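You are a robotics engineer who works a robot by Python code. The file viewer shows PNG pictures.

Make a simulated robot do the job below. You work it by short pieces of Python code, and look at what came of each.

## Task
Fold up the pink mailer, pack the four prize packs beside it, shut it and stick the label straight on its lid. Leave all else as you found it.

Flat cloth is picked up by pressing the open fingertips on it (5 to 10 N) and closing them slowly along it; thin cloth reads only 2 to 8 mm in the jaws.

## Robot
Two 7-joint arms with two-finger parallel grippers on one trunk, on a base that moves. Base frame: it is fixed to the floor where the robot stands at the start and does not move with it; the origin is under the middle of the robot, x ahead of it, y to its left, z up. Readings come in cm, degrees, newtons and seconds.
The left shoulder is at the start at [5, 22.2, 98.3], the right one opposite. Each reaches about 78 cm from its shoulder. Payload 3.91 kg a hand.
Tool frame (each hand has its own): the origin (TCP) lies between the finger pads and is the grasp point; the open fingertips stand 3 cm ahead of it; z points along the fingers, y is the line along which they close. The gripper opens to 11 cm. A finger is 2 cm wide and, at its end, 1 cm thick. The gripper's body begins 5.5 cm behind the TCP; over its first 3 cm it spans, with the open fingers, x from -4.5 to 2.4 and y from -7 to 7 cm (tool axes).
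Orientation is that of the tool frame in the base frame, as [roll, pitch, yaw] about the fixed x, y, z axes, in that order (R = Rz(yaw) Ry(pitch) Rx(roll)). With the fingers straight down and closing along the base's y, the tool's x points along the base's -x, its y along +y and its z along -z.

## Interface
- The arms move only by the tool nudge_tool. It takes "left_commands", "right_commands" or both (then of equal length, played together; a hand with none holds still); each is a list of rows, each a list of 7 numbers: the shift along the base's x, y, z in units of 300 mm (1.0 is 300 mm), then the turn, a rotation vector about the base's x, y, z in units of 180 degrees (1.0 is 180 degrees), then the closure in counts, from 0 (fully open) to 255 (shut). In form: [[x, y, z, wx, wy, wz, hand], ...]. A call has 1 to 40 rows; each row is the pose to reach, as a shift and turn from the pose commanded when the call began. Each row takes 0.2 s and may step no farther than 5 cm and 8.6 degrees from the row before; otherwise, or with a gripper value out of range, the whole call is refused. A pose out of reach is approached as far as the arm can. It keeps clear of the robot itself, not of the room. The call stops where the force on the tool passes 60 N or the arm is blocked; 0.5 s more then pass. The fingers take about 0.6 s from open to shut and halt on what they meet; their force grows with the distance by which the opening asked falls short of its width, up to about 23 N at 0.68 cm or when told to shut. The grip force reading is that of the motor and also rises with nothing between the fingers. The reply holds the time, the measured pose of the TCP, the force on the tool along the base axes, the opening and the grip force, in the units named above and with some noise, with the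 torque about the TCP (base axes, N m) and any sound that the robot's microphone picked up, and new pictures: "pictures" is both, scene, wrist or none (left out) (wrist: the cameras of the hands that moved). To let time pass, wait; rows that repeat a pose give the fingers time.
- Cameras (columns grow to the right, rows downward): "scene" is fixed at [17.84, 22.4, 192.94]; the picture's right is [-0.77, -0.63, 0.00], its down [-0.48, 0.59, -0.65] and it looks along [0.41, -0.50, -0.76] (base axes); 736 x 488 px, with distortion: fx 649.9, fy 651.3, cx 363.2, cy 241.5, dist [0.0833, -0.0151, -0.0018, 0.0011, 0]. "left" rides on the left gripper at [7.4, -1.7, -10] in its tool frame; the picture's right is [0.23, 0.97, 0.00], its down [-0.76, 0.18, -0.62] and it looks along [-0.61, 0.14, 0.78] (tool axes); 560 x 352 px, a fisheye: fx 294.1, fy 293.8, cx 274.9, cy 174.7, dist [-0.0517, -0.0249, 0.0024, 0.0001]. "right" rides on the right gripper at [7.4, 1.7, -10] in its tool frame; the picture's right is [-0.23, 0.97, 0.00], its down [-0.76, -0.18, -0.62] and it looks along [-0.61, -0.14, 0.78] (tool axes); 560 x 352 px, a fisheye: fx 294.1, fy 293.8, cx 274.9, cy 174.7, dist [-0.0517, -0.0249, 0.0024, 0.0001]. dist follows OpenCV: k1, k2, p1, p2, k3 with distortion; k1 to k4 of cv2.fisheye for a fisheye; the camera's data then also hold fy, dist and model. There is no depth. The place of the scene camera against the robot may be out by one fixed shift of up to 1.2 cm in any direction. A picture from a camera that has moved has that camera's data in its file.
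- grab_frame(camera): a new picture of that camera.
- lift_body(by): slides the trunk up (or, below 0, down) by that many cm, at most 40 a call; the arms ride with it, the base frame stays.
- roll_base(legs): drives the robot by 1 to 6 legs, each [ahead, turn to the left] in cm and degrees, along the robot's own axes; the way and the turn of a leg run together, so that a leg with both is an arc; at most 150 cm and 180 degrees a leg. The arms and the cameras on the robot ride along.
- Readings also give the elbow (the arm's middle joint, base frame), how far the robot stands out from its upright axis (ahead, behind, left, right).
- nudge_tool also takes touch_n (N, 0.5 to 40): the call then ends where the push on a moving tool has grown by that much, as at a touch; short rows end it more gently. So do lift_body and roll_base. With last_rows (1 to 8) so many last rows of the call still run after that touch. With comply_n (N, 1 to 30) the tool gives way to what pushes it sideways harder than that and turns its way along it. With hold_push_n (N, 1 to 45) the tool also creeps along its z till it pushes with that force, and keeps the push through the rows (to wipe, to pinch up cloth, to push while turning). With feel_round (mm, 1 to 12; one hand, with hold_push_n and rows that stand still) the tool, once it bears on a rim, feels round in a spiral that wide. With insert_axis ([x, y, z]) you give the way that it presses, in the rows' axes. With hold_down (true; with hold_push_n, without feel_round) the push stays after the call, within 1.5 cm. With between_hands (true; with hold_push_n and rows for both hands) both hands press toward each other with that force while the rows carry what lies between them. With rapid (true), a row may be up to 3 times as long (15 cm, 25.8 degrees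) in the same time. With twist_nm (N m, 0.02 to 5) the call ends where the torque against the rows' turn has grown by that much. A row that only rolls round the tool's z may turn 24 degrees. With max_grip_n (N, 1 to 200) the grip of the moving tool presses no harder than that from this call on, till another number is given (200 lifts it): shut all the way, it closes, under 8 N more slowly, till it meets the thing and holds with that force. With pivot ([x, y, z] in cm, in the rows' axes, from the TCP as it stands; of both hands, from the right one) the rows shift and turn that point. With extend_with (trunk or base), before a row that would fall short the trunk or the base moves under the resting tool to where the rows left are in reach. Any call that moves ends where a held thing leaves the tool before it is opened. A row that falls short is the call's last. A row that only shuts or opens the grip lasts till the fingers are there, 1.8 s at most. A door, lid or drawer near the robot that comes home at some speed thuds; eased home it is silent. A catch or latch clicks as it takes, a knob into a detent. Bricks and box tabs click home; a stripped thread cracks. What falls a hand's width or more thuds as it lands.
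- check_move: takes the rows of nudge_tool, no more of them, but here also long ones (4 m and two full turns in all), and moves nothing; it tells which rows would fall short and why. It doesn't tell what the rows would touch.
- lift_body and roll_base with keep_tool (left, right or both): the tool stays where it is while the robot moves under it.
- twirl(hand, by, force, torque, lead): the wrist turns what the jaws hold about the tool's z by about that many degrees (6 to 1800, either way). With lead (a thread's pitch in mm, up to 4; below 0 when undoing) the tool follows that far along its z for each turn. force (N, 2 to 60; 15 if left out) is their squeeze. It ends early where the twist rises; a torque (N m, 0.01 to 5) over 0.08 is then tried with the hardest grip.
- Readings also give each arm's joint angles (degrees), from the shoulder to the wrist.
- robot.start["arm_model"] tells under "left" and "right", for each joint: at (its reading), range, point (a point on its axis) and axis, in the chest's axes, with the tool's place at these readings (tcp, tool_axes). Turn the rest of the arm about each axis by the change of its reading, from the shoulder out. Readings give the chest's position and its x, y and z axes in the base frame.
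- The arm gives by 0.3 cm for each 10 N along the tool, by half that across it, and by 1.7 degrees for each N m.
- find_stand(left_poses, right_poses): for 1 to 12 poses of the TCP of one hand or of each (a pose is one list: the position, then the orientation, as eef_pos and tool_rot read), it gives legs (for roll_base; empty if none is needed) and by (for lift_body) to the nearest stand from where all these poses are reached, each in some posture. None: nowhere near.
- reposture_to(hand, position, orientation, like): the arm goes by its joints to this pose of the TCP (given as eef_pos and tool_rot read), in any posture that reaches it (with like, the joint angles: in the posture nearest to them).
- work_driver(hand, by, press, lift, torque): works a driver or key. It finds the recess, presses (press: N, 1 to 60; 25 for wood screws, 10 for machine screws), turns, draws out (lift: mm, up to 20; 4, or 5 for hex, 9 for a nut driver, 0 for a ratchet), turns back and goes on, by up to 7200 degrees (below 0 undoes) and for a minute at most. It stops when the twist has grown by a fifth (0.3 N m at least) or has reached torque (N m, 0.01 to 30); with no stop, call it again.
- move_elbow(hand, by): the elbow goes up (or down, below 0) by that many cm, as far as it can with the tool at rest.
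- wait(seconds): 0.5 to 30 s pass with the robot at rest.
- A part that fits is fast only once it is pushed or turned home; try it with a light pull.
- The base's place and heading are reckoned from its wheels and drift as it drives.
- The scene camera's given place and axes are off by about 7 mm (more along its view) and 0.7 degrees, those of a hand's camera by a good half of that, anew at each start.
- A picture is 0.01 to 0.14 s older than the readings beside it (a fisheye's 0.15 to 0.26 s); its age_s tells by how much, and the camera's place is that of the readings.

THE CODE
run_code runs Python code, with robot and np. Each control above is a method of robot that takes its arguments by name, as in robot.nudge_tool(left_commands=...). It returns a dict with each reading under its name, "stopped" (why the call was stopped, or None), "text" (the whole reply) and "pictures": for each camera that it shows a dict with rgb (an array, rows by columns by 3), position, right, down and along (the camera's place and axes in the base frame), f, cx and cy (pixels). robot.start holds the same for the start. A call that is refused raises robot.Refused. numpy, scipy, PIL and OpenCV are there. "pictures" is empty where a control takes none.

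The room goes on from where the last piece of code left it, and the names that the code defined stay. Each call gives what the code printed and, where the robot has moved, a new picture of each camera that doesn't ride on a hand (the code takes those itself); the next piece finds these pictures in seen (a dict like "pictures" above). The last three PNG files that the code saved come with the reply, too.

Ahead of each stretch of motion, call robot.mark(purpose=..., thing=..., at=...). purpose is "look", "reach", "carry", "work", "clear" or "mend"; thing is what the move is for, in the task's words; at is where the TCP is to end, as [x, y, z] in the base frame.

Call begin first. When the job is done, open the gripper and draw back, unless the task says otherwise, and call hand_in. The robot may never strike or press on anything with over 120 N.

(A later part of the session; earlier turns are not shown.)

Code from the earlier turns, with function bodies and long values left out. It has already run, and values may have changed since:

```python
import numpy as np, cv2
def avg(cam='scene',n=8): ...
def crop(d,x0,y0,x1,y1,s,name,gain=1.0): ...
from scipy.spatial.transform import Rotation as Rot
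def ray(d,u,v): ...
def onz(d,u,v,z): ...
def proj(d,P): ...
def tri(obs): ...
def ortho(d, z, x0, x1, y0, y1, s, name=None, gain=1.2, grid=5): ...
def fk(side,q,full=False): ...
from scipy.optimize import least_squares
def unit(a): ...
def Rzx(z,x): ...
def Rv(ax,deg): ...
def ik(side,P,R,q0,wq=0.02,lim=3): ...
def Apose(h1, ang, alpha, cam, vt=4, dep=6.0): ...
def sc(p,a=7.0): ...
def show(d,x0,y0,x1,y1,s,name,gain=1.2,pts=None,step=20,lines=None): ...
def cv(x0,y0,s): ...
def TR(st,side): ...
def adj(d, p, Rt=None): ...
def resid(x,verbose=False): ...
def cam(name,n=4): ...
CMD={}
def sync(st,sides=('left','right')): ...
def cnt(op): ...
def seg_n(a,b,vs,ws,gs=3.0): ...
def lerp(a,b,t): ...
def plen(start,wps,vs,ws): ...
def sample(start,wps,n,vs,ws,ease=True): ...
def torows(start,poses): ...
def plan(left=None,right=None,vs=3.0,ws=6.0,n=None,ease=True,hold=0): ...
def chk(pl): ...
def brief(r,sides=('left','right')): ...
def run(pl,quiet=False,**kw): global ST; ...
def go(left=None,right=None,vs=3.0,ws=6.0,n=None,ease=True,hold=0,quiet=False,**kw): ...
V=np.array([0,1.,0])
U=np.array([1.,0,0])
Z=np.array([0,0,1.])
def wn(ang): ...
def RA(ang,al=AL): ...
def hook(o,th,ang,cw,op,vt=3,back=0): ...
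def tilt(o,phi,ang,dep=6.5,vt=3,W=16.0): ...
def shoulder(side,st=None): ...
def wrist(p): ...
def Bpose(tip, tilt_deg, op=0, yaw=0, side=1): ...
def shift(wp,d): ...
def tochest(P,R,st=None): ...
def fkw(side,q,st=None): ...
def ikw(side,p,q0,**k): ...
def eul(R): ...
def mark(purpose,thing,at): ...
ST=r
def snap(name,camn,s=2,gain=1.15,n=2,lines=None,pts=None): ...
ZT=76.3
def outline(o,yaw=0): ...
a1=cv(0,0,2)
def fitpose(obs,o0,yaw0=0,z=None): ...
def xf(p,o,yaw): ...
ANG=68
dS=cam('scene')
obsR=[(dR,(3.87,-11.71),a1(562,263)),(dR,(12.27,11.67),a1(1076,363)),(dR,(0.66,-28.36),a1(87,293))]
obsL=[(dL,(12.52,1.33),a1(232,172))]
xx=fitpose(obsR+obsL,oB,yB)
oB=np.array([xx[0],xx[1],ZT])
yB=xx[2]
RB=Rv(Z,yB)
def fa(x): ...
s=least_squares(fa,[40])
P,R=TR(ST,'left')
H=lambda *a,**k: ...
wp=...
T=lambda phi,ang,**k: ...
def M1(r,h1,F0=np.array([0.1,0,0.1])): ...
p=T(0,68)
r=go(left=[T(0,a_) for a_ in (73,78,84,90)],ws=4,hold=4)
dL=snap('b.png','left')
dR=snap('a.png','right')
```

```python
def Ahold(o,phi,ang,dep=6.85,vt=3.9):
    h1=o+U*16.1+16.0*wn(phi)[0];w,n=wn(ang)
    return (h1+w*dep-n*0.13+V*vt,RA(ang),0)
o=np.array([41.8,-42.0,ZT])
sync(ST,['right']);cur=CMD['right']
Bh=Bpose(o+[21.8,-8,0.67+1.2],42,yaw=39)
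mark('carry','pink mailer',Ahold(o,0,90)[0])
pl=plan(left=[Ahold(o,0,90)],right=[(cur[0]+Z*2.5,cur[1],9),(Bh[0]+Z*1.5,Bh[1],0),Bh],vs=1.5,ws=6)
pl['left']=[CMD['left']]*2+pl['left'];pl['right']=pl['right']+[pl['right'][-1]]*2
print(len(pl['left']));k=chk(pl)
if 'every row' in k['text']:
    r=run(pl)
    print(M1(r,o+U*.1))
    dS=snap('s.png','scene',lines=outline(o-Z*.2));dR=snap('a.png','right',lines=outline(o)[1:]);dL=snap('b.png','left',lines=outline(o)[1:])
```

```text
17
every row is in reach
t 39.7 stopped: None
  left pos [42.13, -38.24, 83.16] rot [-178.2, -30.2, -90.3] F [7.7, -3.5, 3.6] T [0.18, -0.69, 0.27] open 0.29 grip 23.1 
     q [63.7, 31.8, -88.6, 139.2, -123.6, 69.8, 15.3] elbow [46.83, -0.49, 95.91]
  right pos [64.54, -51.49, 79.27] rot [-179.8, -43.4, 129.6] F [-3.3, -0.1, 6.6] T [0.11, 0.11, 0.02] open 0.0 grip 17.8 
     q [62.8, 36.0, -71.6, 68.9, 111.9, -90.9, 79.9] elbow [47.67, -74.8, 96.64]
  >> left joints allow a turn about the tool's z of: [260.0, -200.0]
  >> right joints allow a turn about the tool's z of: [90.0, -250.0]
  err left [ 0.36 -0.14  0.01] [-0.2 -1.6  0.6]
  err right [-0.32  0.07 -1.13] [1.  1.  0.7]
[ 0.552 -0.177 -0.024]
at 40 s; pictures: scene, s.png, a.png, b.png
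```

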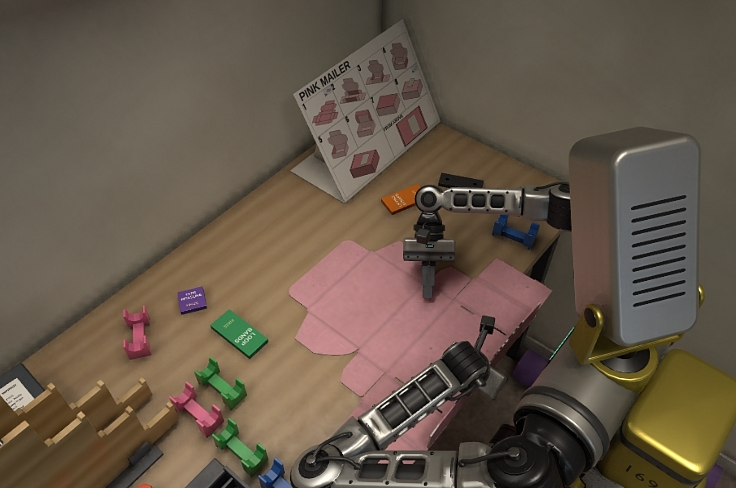

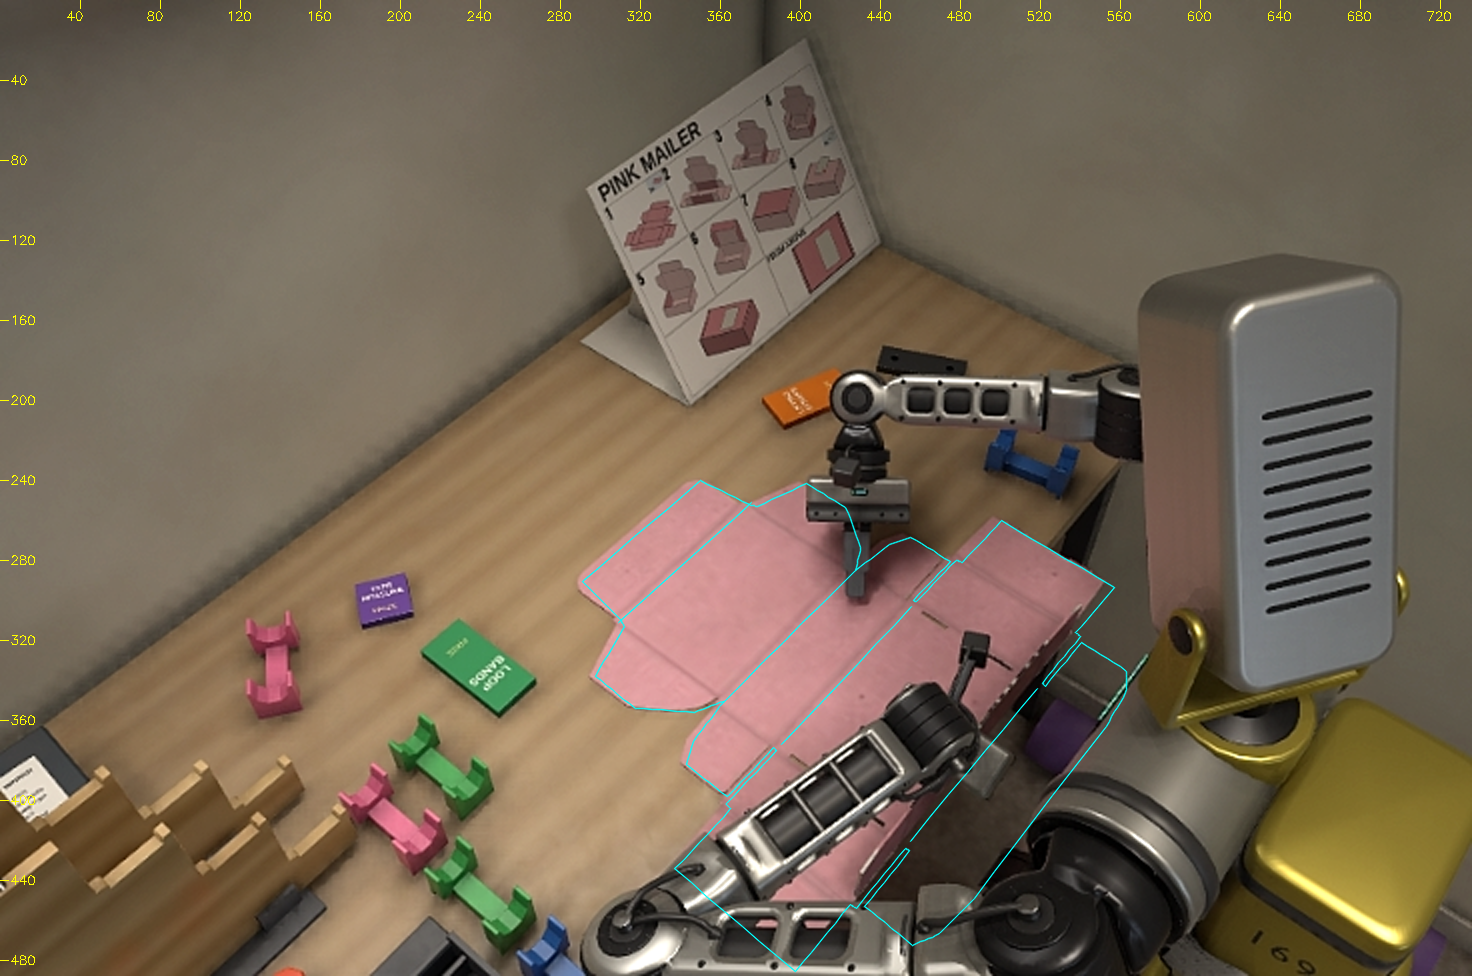

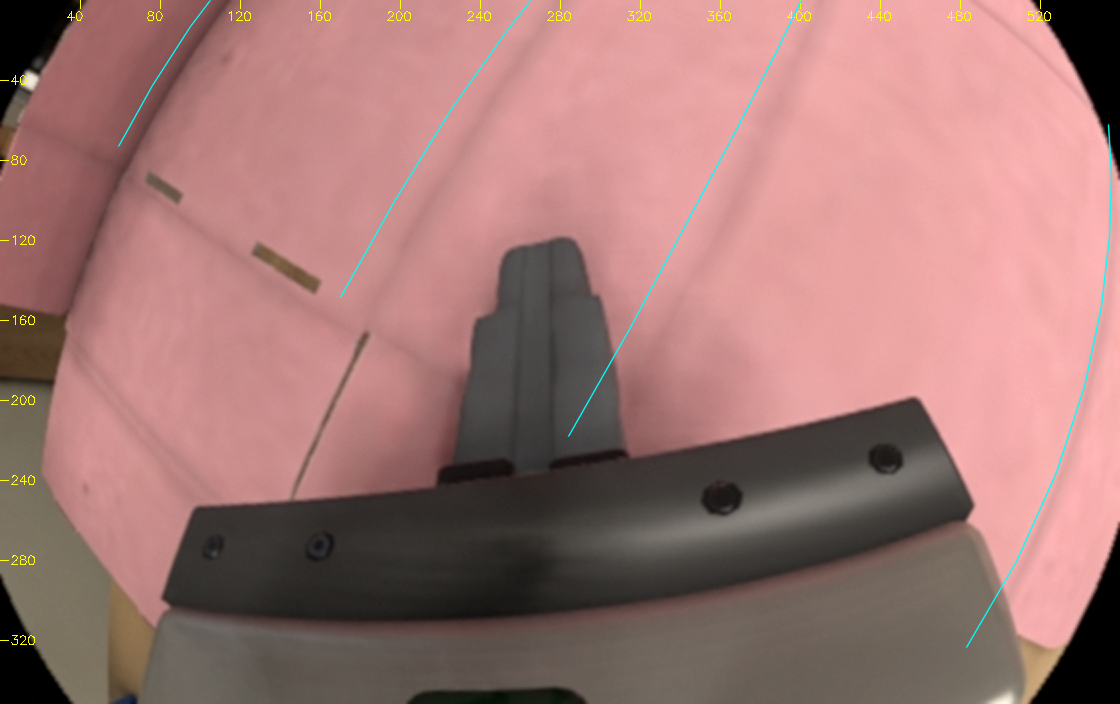

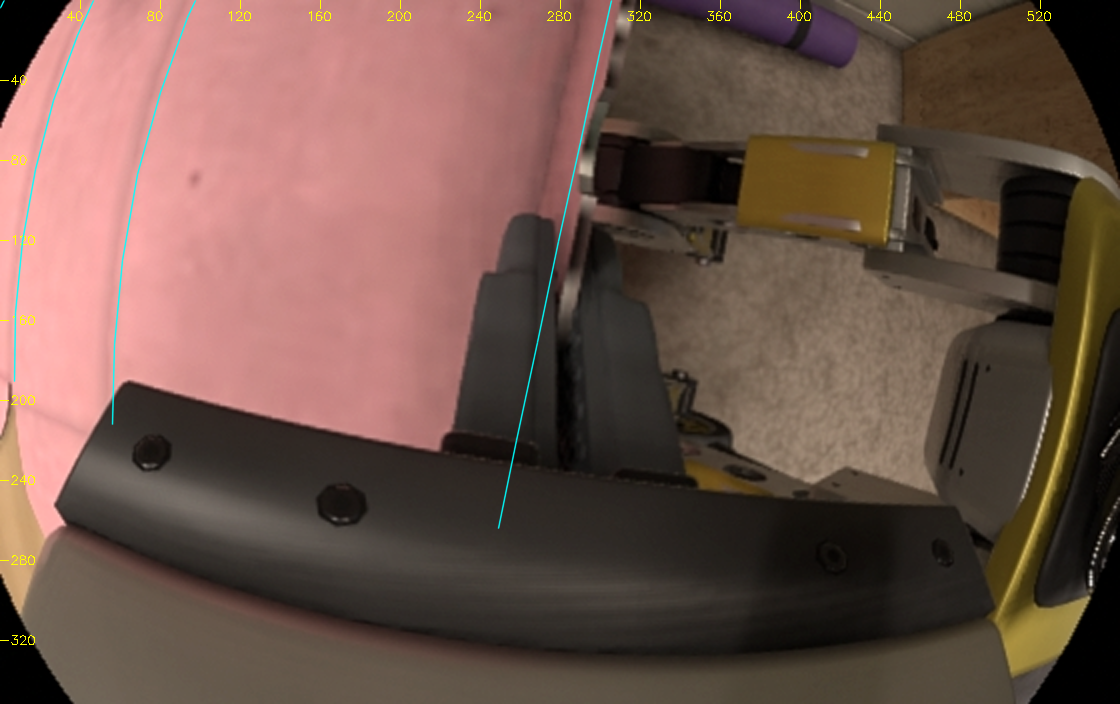

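```python
def sync(st,sides=('left','right')):
    for s in sides:
        P,R=TR(st,s);g=CMD[s][2];F=np.array(st[s+'_wrist_force']);Tq=np.array(st[s+'_ft_torque'])
        if np.linalg.norm(F)<1.2: F=F*0;Tq=Tq*0
        d=R[:,2];Fa=d*(F@d)
        CMD[s]=(P-0.033*Fa-0.02*(F-Fa),Rot.from_rotvec(-np.radians(1.7)*Tq).as_matrix()@R,g)
sync(ST,['right'])
obsR=[(dR,(3.87,-11.71),a1(164,187)),(dR,(12.22,-11.72),a1(286,267)),(dR,(16.17,-12.07),a1(367,333)),(dR,(5.44,-25.66),a1(86,489))]
obsL=[(dL,(12.52,1.33),a1(195,178))]
xx=fitpose(obsR+obsL,o,0)
o=np.array([xx[0],xx[1],ZT]);yB=xx[2]
P,R=TR(ST,'left');print('A in blank',Rv(Z,-yB)@(P-o))
def segd(P,a_,b_):
    t=np.clip((P-a_)@(b_-a_)/((b_-a_)@(b_-a_)),0,1);return np.linalg.norm(P-a_-t[:,None]*(b_-a_),axis=1)
def boxd(Q,lo,hi):
    d=np.maximum(np.array(lo)-Q,Q-np.array(hi));return np.linalg.norm(np.maximum(d,0),axis=1)+np.minimum(d.max(1),0)
def handd(pts,p,side,parts=False):
    Q=(pts-p[0])@p[1];op=p[2]/2;cy=1.7 if side=='right' else -1.7
    D={'body':boxd(Q,[-4.5,-6.3,-10.5],[2.4,6.3,-5.5]),'cam':np.linalg.norm(Q-[8.2,cy*1.1,-11],axis=1)-2.5,'arm':segd(Q,np.array([8,cy,-11.]),np.array([3,0,-13.]))-.9,
       'wrist':segd(Q,np.array([0,0,-14.]),np.array([0,0,-19.]))-4.2}
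    if parts=='fingers':
        for s in(1,-1):
            Qs=Q*[1,s,1];D['f%d'%s]=np.minimum(boxd(Qs,[-1,op,0.8],[1,op+1,3]),boxd(Qs,[-1.1,op,-5.5],[1.1,op+1.6,0.8]))
    return {k:round(float(v.min()),1) for k,v in D.items()} if parts else min(v.min() for v in D.values())
def elbows(side,p,sw):
    S=shoulder(side);W=wrist(p);d=np.linalg.norm(W-S);ax=(W-S)/d;a_=(29.83**2-28.87**2+d*d)/(2*d);h=np.sqrt(max(29.83**2-a_*a_,0))
    out=unit(np.cross(ax,Z))*(1 if side=='right' else -1);up=unit(Z-ax*ax[2])
    return S+ax*a_+h*(out*np.cos(np.radians(sw))+up*np.sin(np.radians(sw)))
angf=lambda phi: np.interp(phi,[0,35,70,100,115,128],[90,90,96,106,115,125])
def panelpts(phi):
    h2=o+U*16.1;wb=wn(phi)[0];h1=h2+16*wb;w=wn(angf(phi))[0]
    A=[h2+t*wb+V*v for t in np.linspace(0,16,7) for v in np.linspace(-28.6,0,16)]
    return np.array(A+[h1+t*w+V*v for t in np.linspace(0,7.4,4) for v in np.linspace(-19.45,0,11)])
PP={phi:panelpts(phi) for phi in range(50,131,5)}
res=[]
for tv in(-9.5,-10.5):
  for tl in(35,42,48,54):
    for yw in(20,30,40,50):
      p=Bpose(o+[22.0,tv,np.sin(np.radians(tl))],tl,yaw=yw)
      if np.linalg.norm(wrist(p)-shoulder('right'))>57: continue
      for sw in(0,20,40,60):
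        E=elbows('right',p,sw);m=45
        for phi,pts in PP.items():
            if min(handd(pts,p,'right'),segd(pts,E,wrist(p)).min()-4.2)<0.7: break
            m=phi
        res.append((m,tv,tl,yw,sw,E.round(0).tolist(),round(float(np.linalg.norm(wrist(p)-shoulder('right'))),1)))
for x_ in sorted(res,reverse=True)[:25]: print(x_)
```

```text
fit [ 42.79 -42.17   1.64] res [-3.2, -0.6, -2.0, -1.4, 0.8, -1.6, -1.3, 2.5, -3.7, -0.9]
A in blank [-0.54292966  3.94348407  6.86      ]
(115, -9.5, 54, 40, 40, [52.0, -70.0, 105.0], 55.1)
(115, -10.5, 54, 40, 60, [53.0, -68.0, 107.0], 55.2)
(115, -10.5, 54, 40, 40, [52.0, -71.0, 105.0], 55.2)
(110, -9.5, 48, 40, 40, [52.0, -71.0, 107.0], 53.5)
(110, -9.5, 48, 40, 20, [51.0, -73.0, 104.0], 53.5)
(110, -10.5, 54, 30, 60, [52.0, -71.0, 109.0], 53.0)
(110, -10.5, 48, 40, 40, [52.0, -72.0, 107.0], 53.6)
(110, -10.5, 48, 40, 20, [50.0, -74.0, 104.0], 53.6)
(105, -9.5, 54, 40, 60, [53.0, -68.0, 107.0], 55.1)
(105, -9.5, 54, 30, 60, [52.0, -70.0, 109.0], 52.9)
(105, -9.5, 48, 30, 60, [52.0, -70.0, 111.0], 51.5)
(105, -9.5, 48, 30, 40, [51.0, -74.0, 108.0], 51.5)
(105, -9.5, 42, 40, 20, [50.0, -74.0, 105.0], 52.0)
(105, -10.5, 48, 50, 20, [52.0, -71.0, 103.0], 55.4)
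(105, -10.5, 48, 40, 60, [53.0, -69.0, 109.0], 53.6)
(105, -10.5, 48, 30, 60, [52.0, -71.0, 111.0], 51.6)
(105, -10.5, 48, 30, 40, [50.0, -74.0, 108.0], 51.6)
(105, -10.5, 42, 40, 40, [51.0, -72.0, 109.0], 52.1)
(105, -10.5, 42, 40, 20, [50.0, -75.0, 105.0], 52.1)
(105, -10.5, 42, 30, 60, [52.0, -71.0, 113.0], 50.2)
(105, -10.5, 42, 30, 40, [50.0, -74.0, 110.0], 50.2)
(105, -10.5, 42, 30, 20, [49.0, -77.0, 105.0], 50.2)
(100, -9.5, 54, 30, 40, [51.0, -73.0, 106.0], 52.9)
(100, -9.5, 48, 30, 20, [49.0, -76.0, 104.0], 51.5)
(100, -9.5, 42, 40, 40, [52.0, -72.0, 109.0], 52.0)
at 40 s; pictures: none, as the robot has not moved
```

```python
o=np.array([42.2,-42.1,ZT])
Bt=lambda dz: Bpose(o+[22.0,-10.0,np.sin(np.radians(48))+dz],48,yaw=40)
mark('reach','pink mailer back wall',Bt(0)[0])
cur=CMD['right']
r=go(right=[(cur[0]+Z*.9,cur[1],0),Bt(0.7)],n=3,quiet=True)
r=robot.move_elbow(hand='right',by=9);ST=r;brief(r)
r=go(right=[Bt(-0.45)],n=3,hold=2)
dR=snap('a.png','right',lines=outline(o)[1:]);dL=snap('b.png','left',lines=outline(o)[1:]);print(M1(r,o+U*.1))
```

```text
t 42.4 stopped: None
  left pos [41.82, -38.28, 83.18] rot [-179.7, -30.2, -90.0] F [1.4, -0.3, 3.3] T [0.03, -0.28, 0.07] open 0.28 grip 23.2 
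     q [63.2, 32.1, -88.8, 139.1, -122.6, 69.0, 14.6] elbow [46.87, -0.39, 96.15]
  right pos [65.58, -53.99, 79.42] rot [179.6, -47.5, 130.3] F [0.4, -0.6, -0.1] T [0.0, 0.01, -0.01] open 0.0 grip 18.2 
     q [87.0, 33.1, -120.3, 59.8, 151.2, -81.1, 58.8] elbow [50.77, -73.94, 105.3]
t 43.5 stopped: None
  left pos [41.8, -38.28, 83.21] rot [-179.5, -30.2, -90.1] F [2.0, -0.4, 3.2] T [-0.03, -0.27, 0.04] open 0.28 grip 23.2 
     q [63.4, 32.1, -88.7, 139.1, -122.5, 69.2, 14.7] elbow [46.68, -0.62, 96.12]
  right pos [65.69, -53.9, 78.99] rot [179.1, -48.2, 130.7] F [-0.1, 0.1, 13.0] T [0.16, 0.12, -0.05] open 0.0 grip 18.0 
     q [84.6, 33.3, -116.7, 58.5, 149.0, -82.1, 59.1] elbow [50.33, -73.79, 104.86]
  >> right joints allow a turn about the tool's z of: [120.0, -240.0]
  err right [ 0.06 -0.09  0.39] [ 0.5 -0.3  0. ]
[ 0.116 -0.123 -0.031]
at 44 s; pictures: scene, a.png, b.png
```

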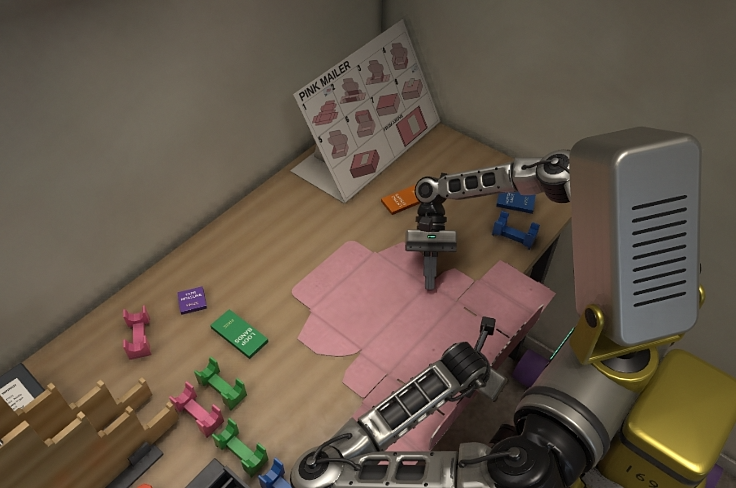

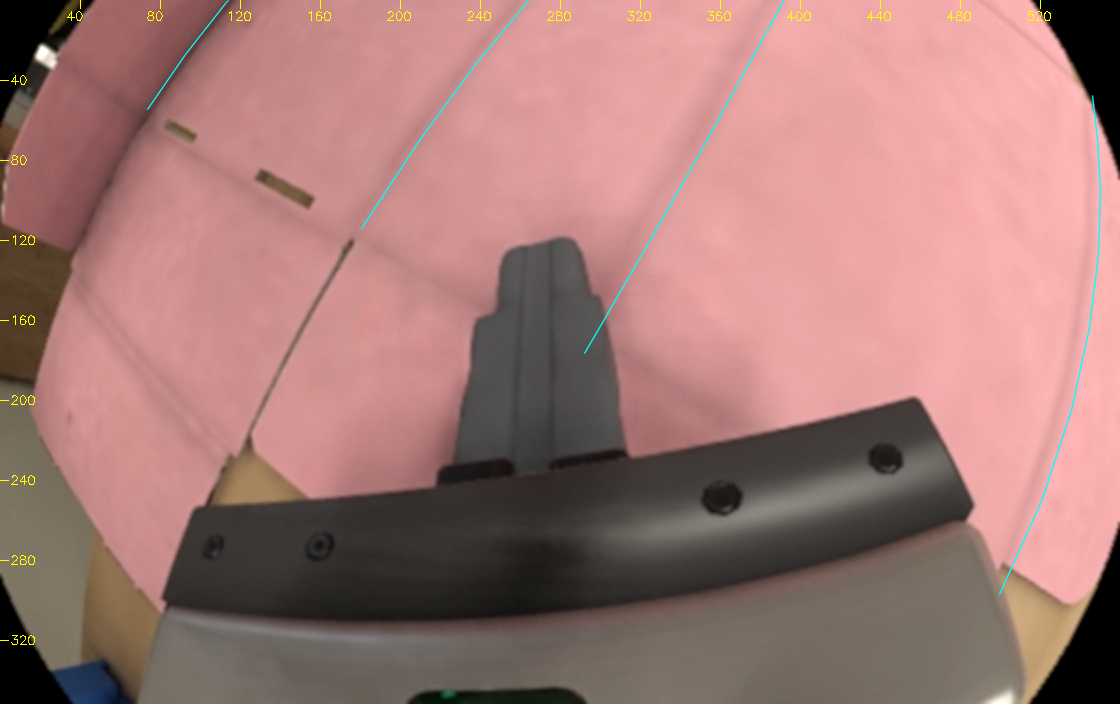

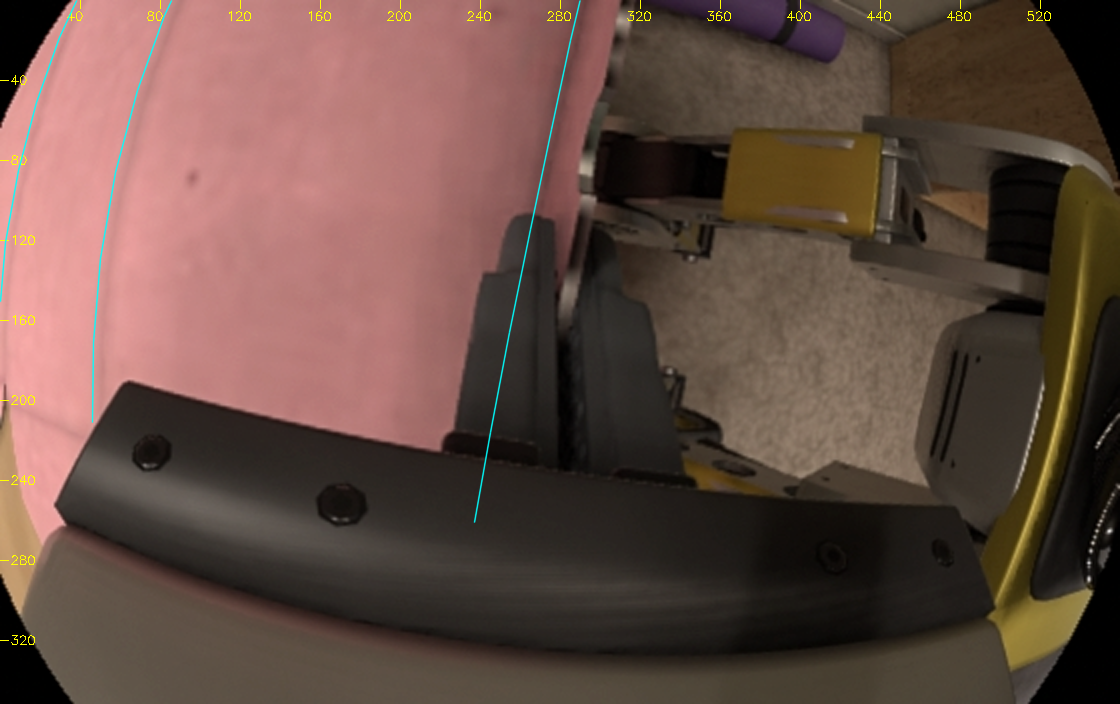

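```python
o=np.array([41.85,-42.1,ZT])
AH=lambda phi,ang=None: Ahold(o,phi,angf(phi) if ang is None else ang,vt=3.85)
def h1of(r,ang):
    P,R=TR(r,'left');w,n=wn(ang);return P-w*6.85+n*.13
def rep(r,phi):
    h=h1of(r,angf(phi));print('phi',phi,'M about h1',M1(r,h),'M about h2',M1(r,o+U*16.1),'FA',r['left_wrist_force'],'FB',r['right_wrist_force'])
mark('work','pink mailer back wall',AH(110)[0])
r=go(left=[AH(p) for p in (5,10,15,20)],vs=1.5,hold=2,quiet=True);rep(r,20)
r=go(left=[AH(p) for p in range(25,61,5)],vs=1.8,hold=2);rep(r,60)
dR=snap('a.png','right');dL=snap('b.png','left')
```

```text
phi 20 M about h1 [-0.118 -0.047  0.097] M about h2 [-0.28  -0.216 -0.233] FA [-1.6, 2.6, -0.4] FB [-0.3, -0.1, 15.4]
t 47.7 stopped: None
  left pos [50.01, -38.29, 97.15] rot [174.4, -29.4, -87.5] F [-3.7, 2.6, 0.2] T [0.28, 0.26, -0.11] open 0.28 grip 22.6 
     q [81.0, 28.9, -68.4, 122.0, -83.5, 79.1, 2.1] elbow [49.98, -1.81, 104.58]
  right pos [65.58, -53.94, 79.02] rot [179.0, -48.1, 130.6] F [1.3, -0.2, 14.4] T [0.15, 0.18, 0.0] open 0.0 grip 18.0 
     q [84.9, 33.4, -116.6, 58.7, 149.0, -82.2, 59.3] elbow [50.5, -73.63, 104.48]
  >> left joints allow a turn about the tool's z of: [170.0, -170.0]
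  err left [-0.32 -0.04  0.15] [ 0.5  0.6 -0.3]
phi 60 M about h1 [ 0.102 -0.    -0.1  ] M about h2 [-0.258 -0.524 -0.172] FA [-3.7, 2.6, 0.2] FB [1.3, -0.2, 14.4]
at 48 s; pictures: scene, a.png, b.png
```

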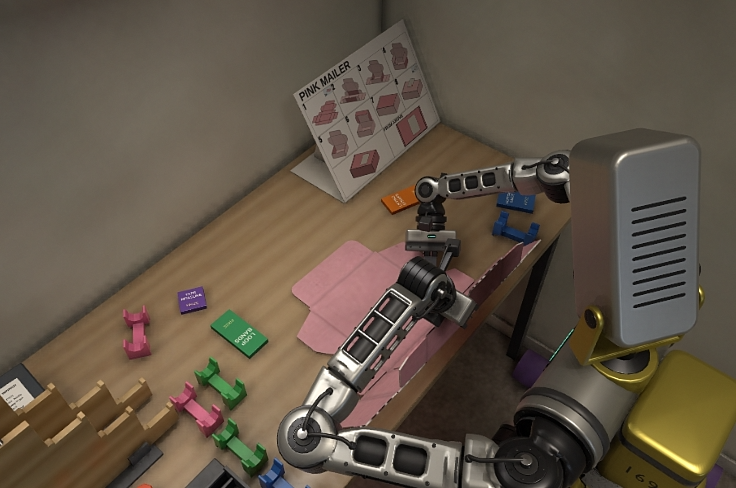

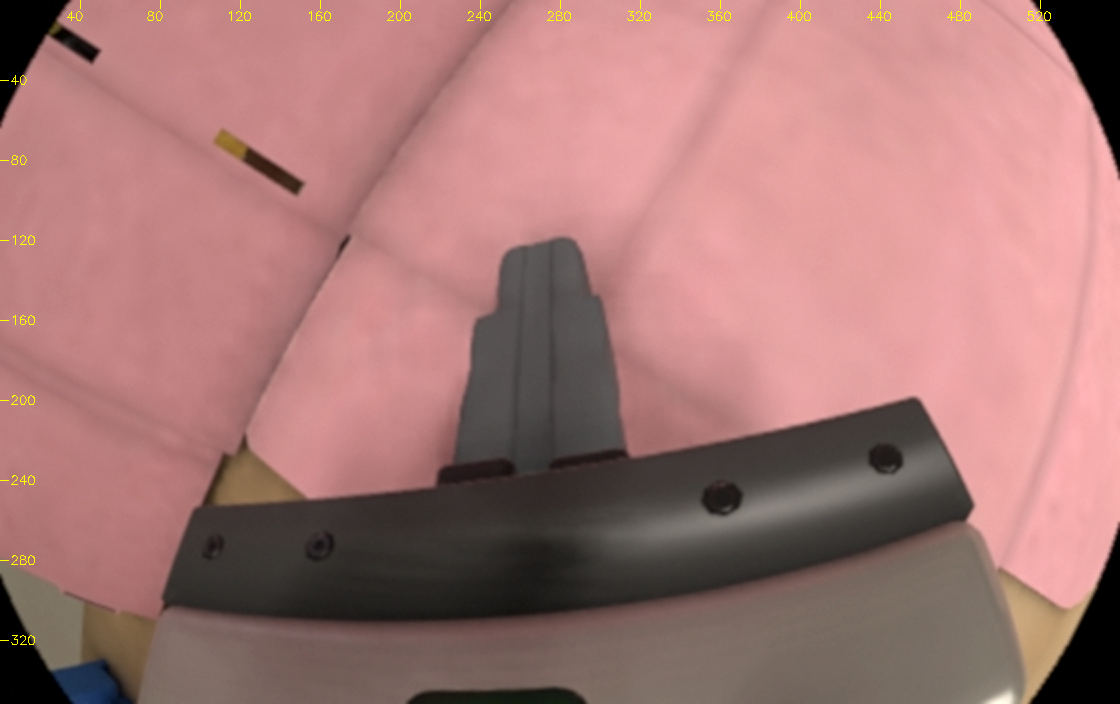

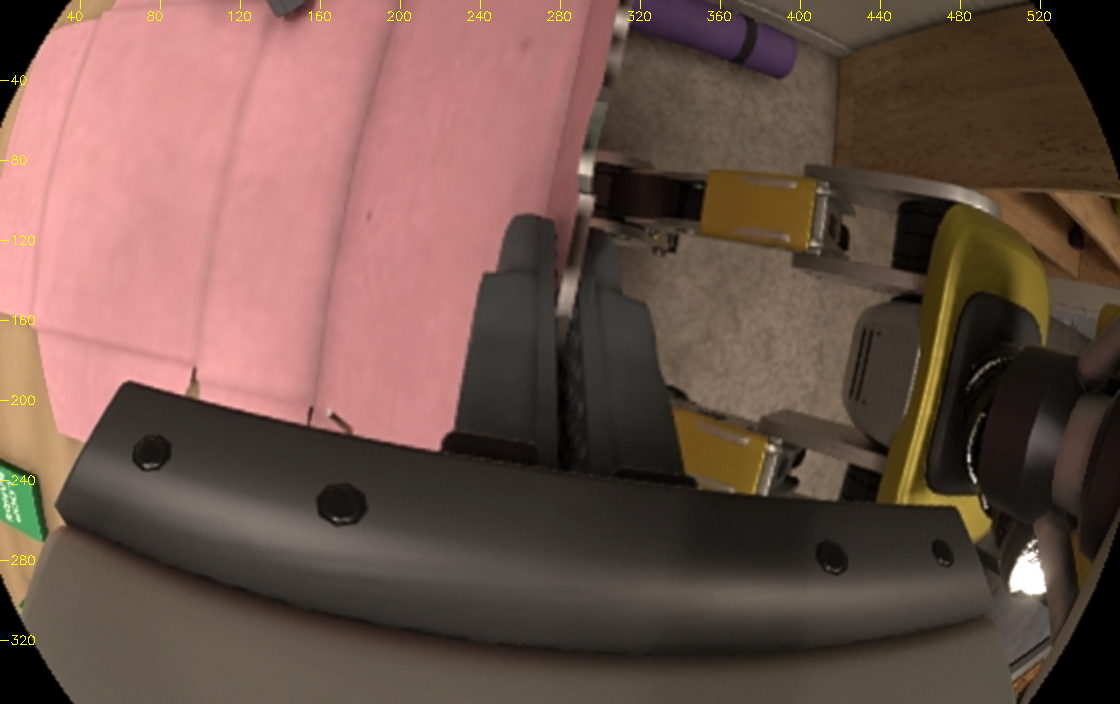

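```python
E=np.array(ST['right_elbow']);pB=(*TR(ST,'right'),0)
for phi in(90,100,105,110): 
    pts=panelpts(phi);print(phi,handd(pts,pB,'right',True),round(segd(pts,E,wrist(pB)).min()-4.2,1))
r=go(left=[AH(p) for p in list(range(65,106,5))+[107]],vs=1.8,hold=2);rep(r,107)
dR=snap('a.png','right');dL=snap('b.png','left')
```

```text
90 {'body': 4.4, 'cam': 7.9, 'arm': 9.5, 'wrist': 10.1} 3.1
100 {'body': 3.0, 'cam': 5.0, 'arm': 6.6, 'wrist': 7.8} 2.0
105 {'body': 2.4, 'cam': 3.5, 'arm': 5.1, 'wrist': 6.4} 1.6
110 {'body': 1.7, 'cam': 2.0, 'arm': 3.6, 'wrist': 5.1} 1.4
t 50.1 stopped: None
  left pos [64.89, -38.39, 98.29] rot [156.5, -27.6, -79.5] F [-1.0, 2.2, -0.9] T [0.13, 0.24, -0.32] open 0.28 grip 22.6 
     q [83.5, 14.9, -66.9, 71.6, -69.8, 93.8, -26.5] elbow [52.51, -8.64, 105.3]
  right pos [65.66, -53.88, 78.97] rot [179.1, -48.1, 130.6] F [0.5, 0.4, 14.2] T [0.15, 0.14, 0.01] open 0.0 grip 18.1 
     q [84.9, 33.4, -116.6, 58.7, 149.0, -82.2, 59.3] elbow [50.5, -73.63, 104.48]
  >> left joints allow a turn about the tool's z of: [140.0, -240.0]
  err left [ 0.02 -0.14  0.22] [ 0.3  0.5 -1. ]
phi 107 M about h1 [-0.012  0.191 -0.271] M about h2 [-0.391  0.068 -0.127] FA [-1.0, 2.2, -0.9] FB [0.5, 0.4, 14.2]
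at 50 s; pictures: scene, a.png, b.png
```

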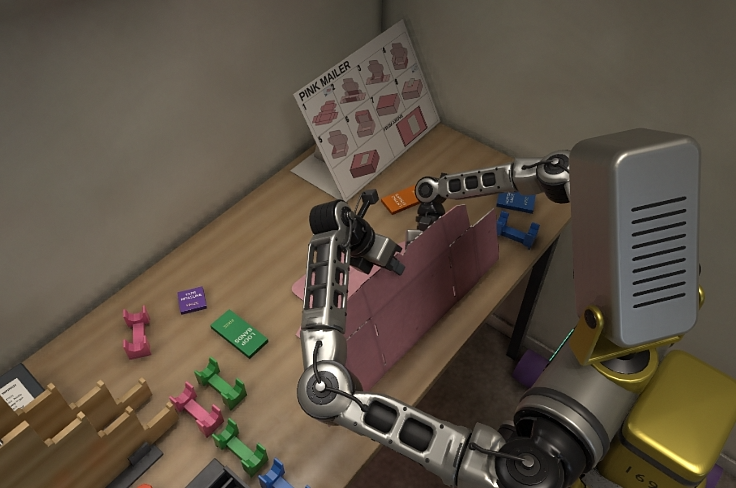

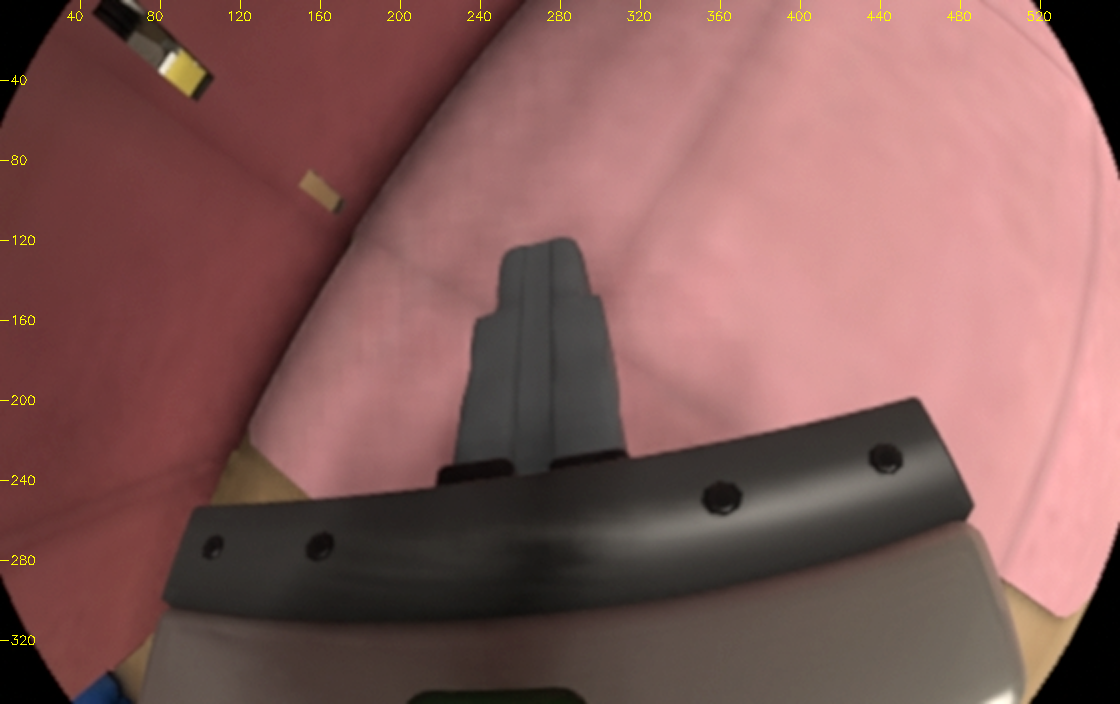

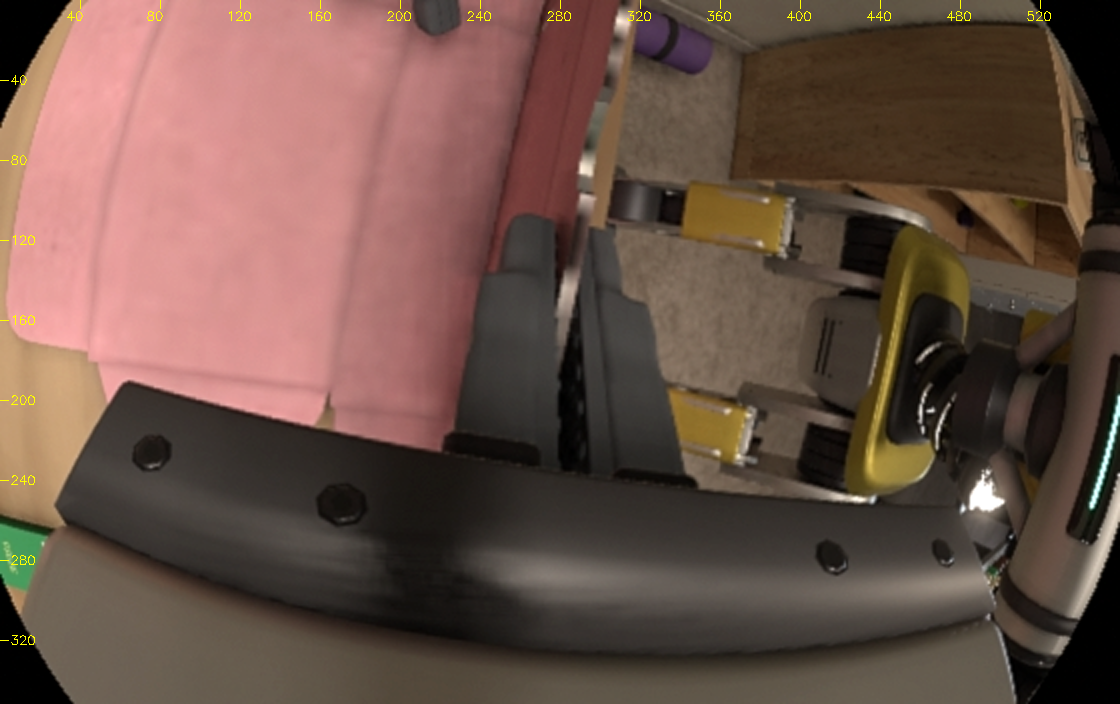

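```python
angf=lambda phi: np.interp(phi,[0,35,70,100,107,120,135],[90,90,96,106,110.2,114,118])
def Bp(u,v,z,tl,yw): return Bpose(o+[u,v,z],tl,yaw=yw)
cands={'low':[Bp(22.3,-10.5,2,48,40),Bp(24,-18,2.5,46,32),Bp(25,-26,4,42,22),Bp(25,-33,8,38,8)],
'high':[Bp(23,-10.5,2.5,48,40),Bp(27,-14,8,42,30),Bp(30,-20,15,36,18),Bp(28,-26,22,35,5)]}
for k,wp in cands.items():
    ps=sample(CMD['right'],wp,12,3,6,False);print(k)
    for p in ps:
        E=elbows('right',p,35);out=[]
        for phi in(110,120,135):
            pts=panelpts(phi);out.append((round(float(min(handd(pts,p,'right','fingers').values())),1),round(float(segd(pts,E,wrist(p)).min()-4.2),1)))
        print('  ',(p[0]-o).round(0),round(float(np.linalg.norm(wrist(p)-shoulder('right'))),1),out)
    chk({'right':wp})
for d in (0,2):
    wp=[(lambda p:(p[0]-U*d*(f-110)/25-Z*.3,p[1],0))(AH(f)) for f in(110,115,120,125,130,135)]
    print([round(float(np.linalg.norm(wrist(p)-shoulder('left'))),1) for p in wp]);chk({'left':wp})
```

```text
low
   [ 24. -13.   4.] 52.6 [(1.0, 2.4), (-1.3, 1.5), (-2.4, 0.2)]
   [ 24. -15.   4.] 52.8 [(1.1, 3.2), (-1.2, 2.9), (-2.3, 2.4)]
   [ 25. -17.   4.] 53.0 [(1.2, 3.3), (-1.0, 3.0), (-2.0, 3.6)]
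   [ 25. -19.   5.] 53.3 [(1.3, 3.8), (-0.8, 3.5), (-2.2, 4.0)]
   [ 25. -21.   5.] 53.5 [(1.4, 4.8), (-0.3, 4.6), (-2.5, 5.0)]
   [ 25. -23.   5.] 53.5 [(0.9, 6.1), (-0.6, 5.9), (-2.1, 6.5)]
   [ 26. -25.   6.] 53.7 [(1.6, 7.5), (0.3, 7.5), (-1.2, 8.1)]
   [ 26. -27.   6.] 53.9 [(2.8, 9.1), (1.9, 9.2), (0.3, 10.0)]
   [ 26. -29.   7.] 53.7 [(4.1, 10.9), (2.8, 11.1), (0.2, 12.0)]
   [ 26. -31.   8.] 53.5 [(4.6, 12.8), (2.9, 13.1), (0.9, 14.1)]
   [ 25. -33.   9.] 53.4 [(5.1, 14.6), (3.5, 15.1), (2.0, 16.3)]
   [ 25. -35.  10.] 53.3 [(5.8, 16.5), (4.5, 17.1), (3.6, 18.5)]
every row is in reach
high
   [ 24. -12.   5.] 53.1 [(1.7, 2.0), (-0.9, 1.2), (-2.1, 0.0)]
   [ 26. -13.   6.] 53.0 [(1.4, 3.2), (-0.9, 2.4), (-2.2, 1.7)]
   [ 27. -15.   8.] 53.0 [(1.6, 4.7), (-0.5, 4.1), (-1.8, 3.7)]
   [ 28. -16.  10.] 53.1 [(2.0, 6.3), (0.3, 5.9), (-1.5, 6.0)]
   [ 29. -17.  12.] 53.0 [(2.5, 8.2), (1.1, 7.9), (-0.9, 8.3)]
   [ 29. -19.  14.] 53.1 [(3.2, 10.1), (2.0, 10.1), (-0.6, 10.8)]
   [ 30. -20.  15.] 53.3 [(4.1, 12.1), (2.8, 12.2), (-0.1, 13.2)]
   [ 31. -22.  17.] 53.5 [(5.4, 14.1), (3.0, 14.4), (-0.1, 15.6)]
   [ 30. -23.  19.] 53.0 [(5.5, 16.1), (2.9, 16.5), (1.3, 17.9)]
   [ 29. -25.  21.] 52.5 [(5.4, 18.2), (3.4, 18.7), (2.9, 20.3)]
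   [ 29. -26.  23.] 52.1 [(5.5, 20.3), (4.4, 20.9), (5.2, 22.7)]
   [ 28. -28.  24.] 51.9 [(6.4, 22.4), (6.1, 23.1), (7.6, 25.1)]
every row is in reach
[50.4, 52.1, 53.7, 55.3, 56.8, 58.3]
every row is in reach
[50.4, 51.7, 53.0, 54.1, 55.3, 56.3]
every row is in reach
at 50 s; pictures: scene
```

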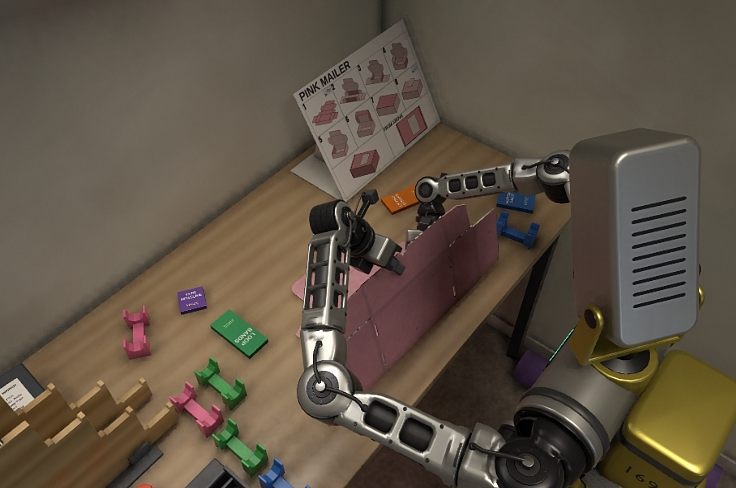

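```python
def sh(p,d): return (p[0]+np.array(d,float),p[1],p[2])
mark('clear','pink mailer back wall',cands['low'][-1][0])
pl=plan(right=cands['low'],vs=3,ws=6)
pl['right']=[CMD['right']]*2+pl['right']
pa=sh(AH(109),[0,0,-.4]);pl['left']=[lerp(CMD['left'],pa,.6)]+[pa]*(len(pl['right'])-1)
r=run(pl);rep(r,109)
dL=snap('b.png','left');dR=snap('a.png','right')
```

```text
t 52.8 stopped: None
  left pos [65.62, -38.39, 97.87] rot [155.8, -28.2, -78.7] F [0.2, 0.4, 4.7] T [-0.17, 0.23, -0.16] open 0.28 grip 22.9 
     q [82.5, 14.3, -66.6, 69.7, -70.3, 93.6, -28.0] elbow [52.61, -8.63, 104.76]
  right pos [67.08, -76.99, 86.37] rot [179.8, -37.7, 98.1] F [-0.6, 0.3, -0.3] T [-0.03, -0.03, 0.03] open 0.0 grip 18.4 
     q [92.1, 61.7, -109.2, 57.5, 137.1, -86.2, 71.6] elbow [40.67, -84.2, 107.87]
  >> left joints allow a turn about the tool's z of: [140.0, -240.0]
  >> right joints allow a turn about the tool's z of: [110.0, -250.0]
  err right [-0.03 -0.06 -0.29] [-0.3 -0.2 -0. ]
  err left [ 0.15 -0.14  0.39] [-0.4  0.4 -0.5]
phi 109 M about h1 [-0.196  0.13  -0.151] M about h2 [-0.086 -0.101 -0.133] FA [0.2, 0.4, 4.7] FB [-0.6, 0.3, -0.3]
at 53 s; pictures: scene, b.png, a.png
```

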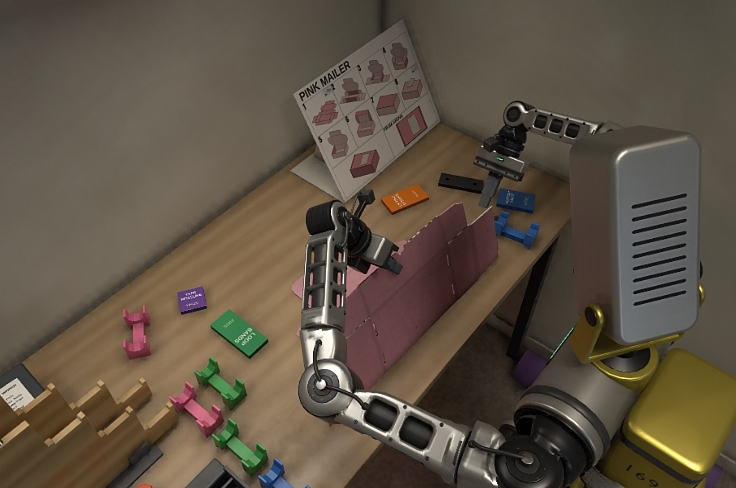

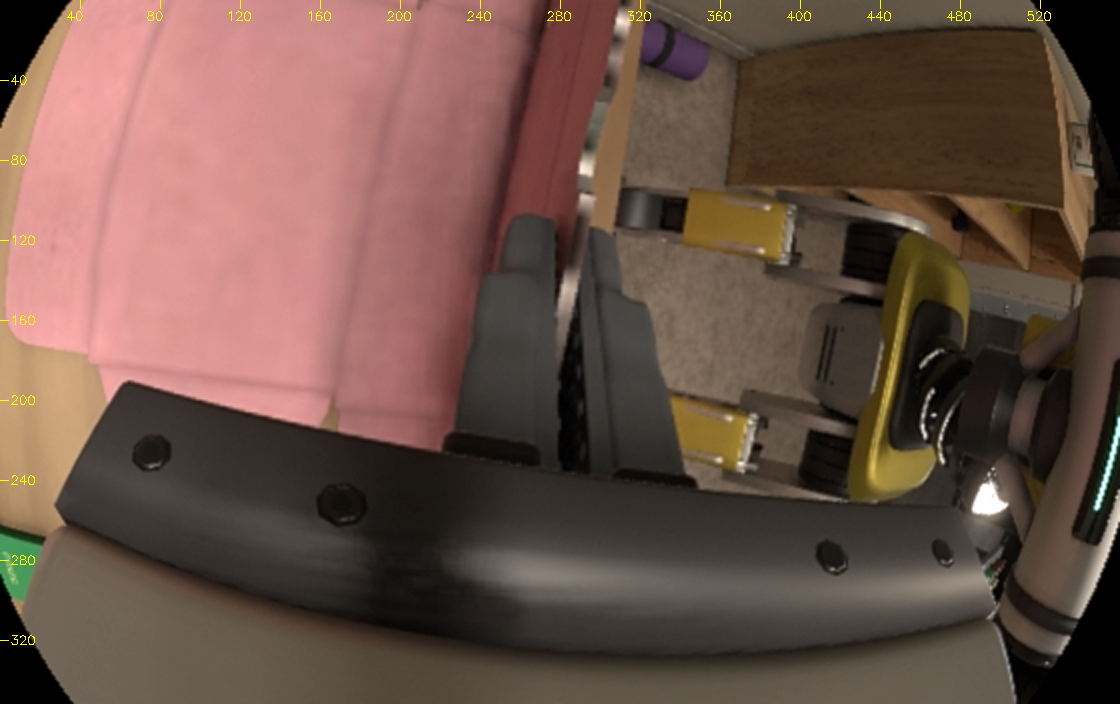

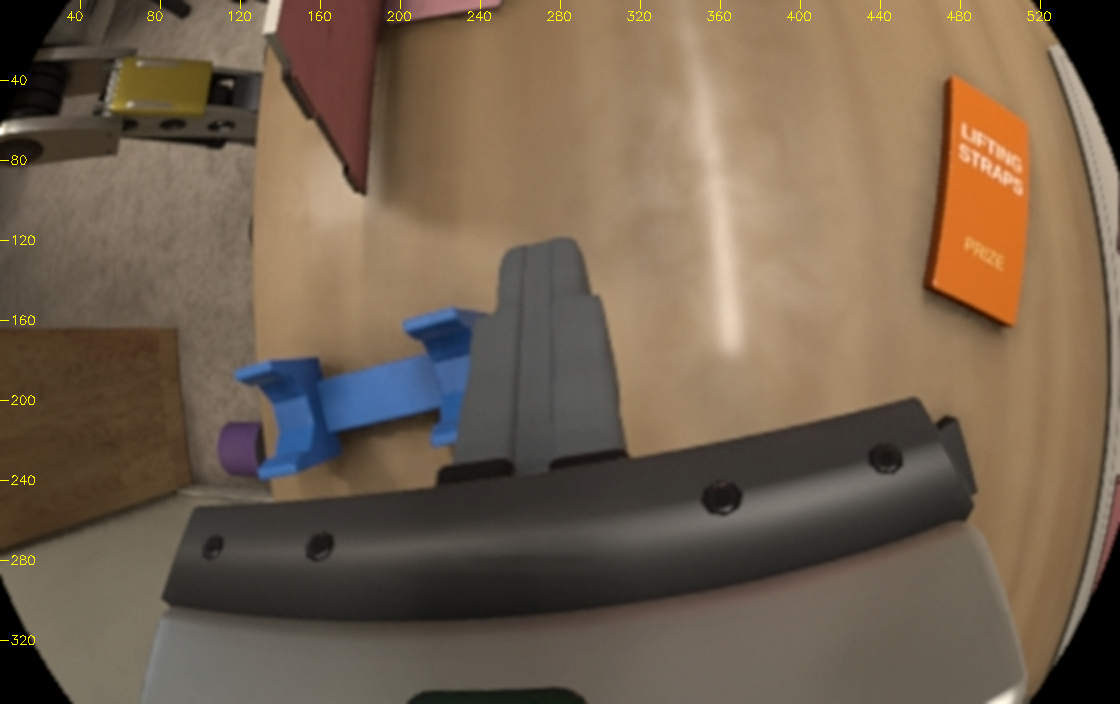

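```python
angf=lambda phi: np.interp(phi,[0,35,70,100,107,120,135],[90,90,96,106,110.2,116,123])
wp=[sh(AH(f),[-3.0*max(0,f-120)/15,0,-.3]) for f in(113,117,121,125,130,135)]
k=chk({'left':wp})
mark('work','pink mailer back wall',wp[-1][0])
if 'every row' in k['text']:
    r=go(left=wp,vs=1.2,hold=6)
    print(M1(r,h1of(r,123)),M1(r,o+U*13.1))
    dL=snap('b.png','left');dR=snap('a.png','right')
```

```text
every row is in reach
t 55.4 stopped: None
  left pos [70.03, -38.46, 93.33] rot [142.7, -25.3, -72.6] F [1.2, -1.2, 2.6] T [-0.23, 0.24, 0.05] open 0.28 grip 23.4 
     q [82.7, 0.1, -68.5, 33.6, -68.1, 103.3, -44.0] elbow [53.27, -16.27, 105.21]
  right pos [67.07, -76.99, 86.39] rot [179.7, -37.6, 98.2] F [-0.1, -0.1, 0.0] T [0.03, 0.04, 0.03] open 0.0 grip 18.4 
     q [92.1, 61.7, -109.2, 57.5, 137.1, -86.3, 71.6] elbow [40.67, -84.2, 107.87]
  >> left joints allow a turn about the tool's z of: [130.0, -220.0]
  err left [ 0.14 -0.21  0.2 ] [-0.6  0.2 -0.2]
[-0.16   0.213  0.007] [ 0.065  0.05  -0.171]
at 55 s; pictures: scene, b.png, a.png
```

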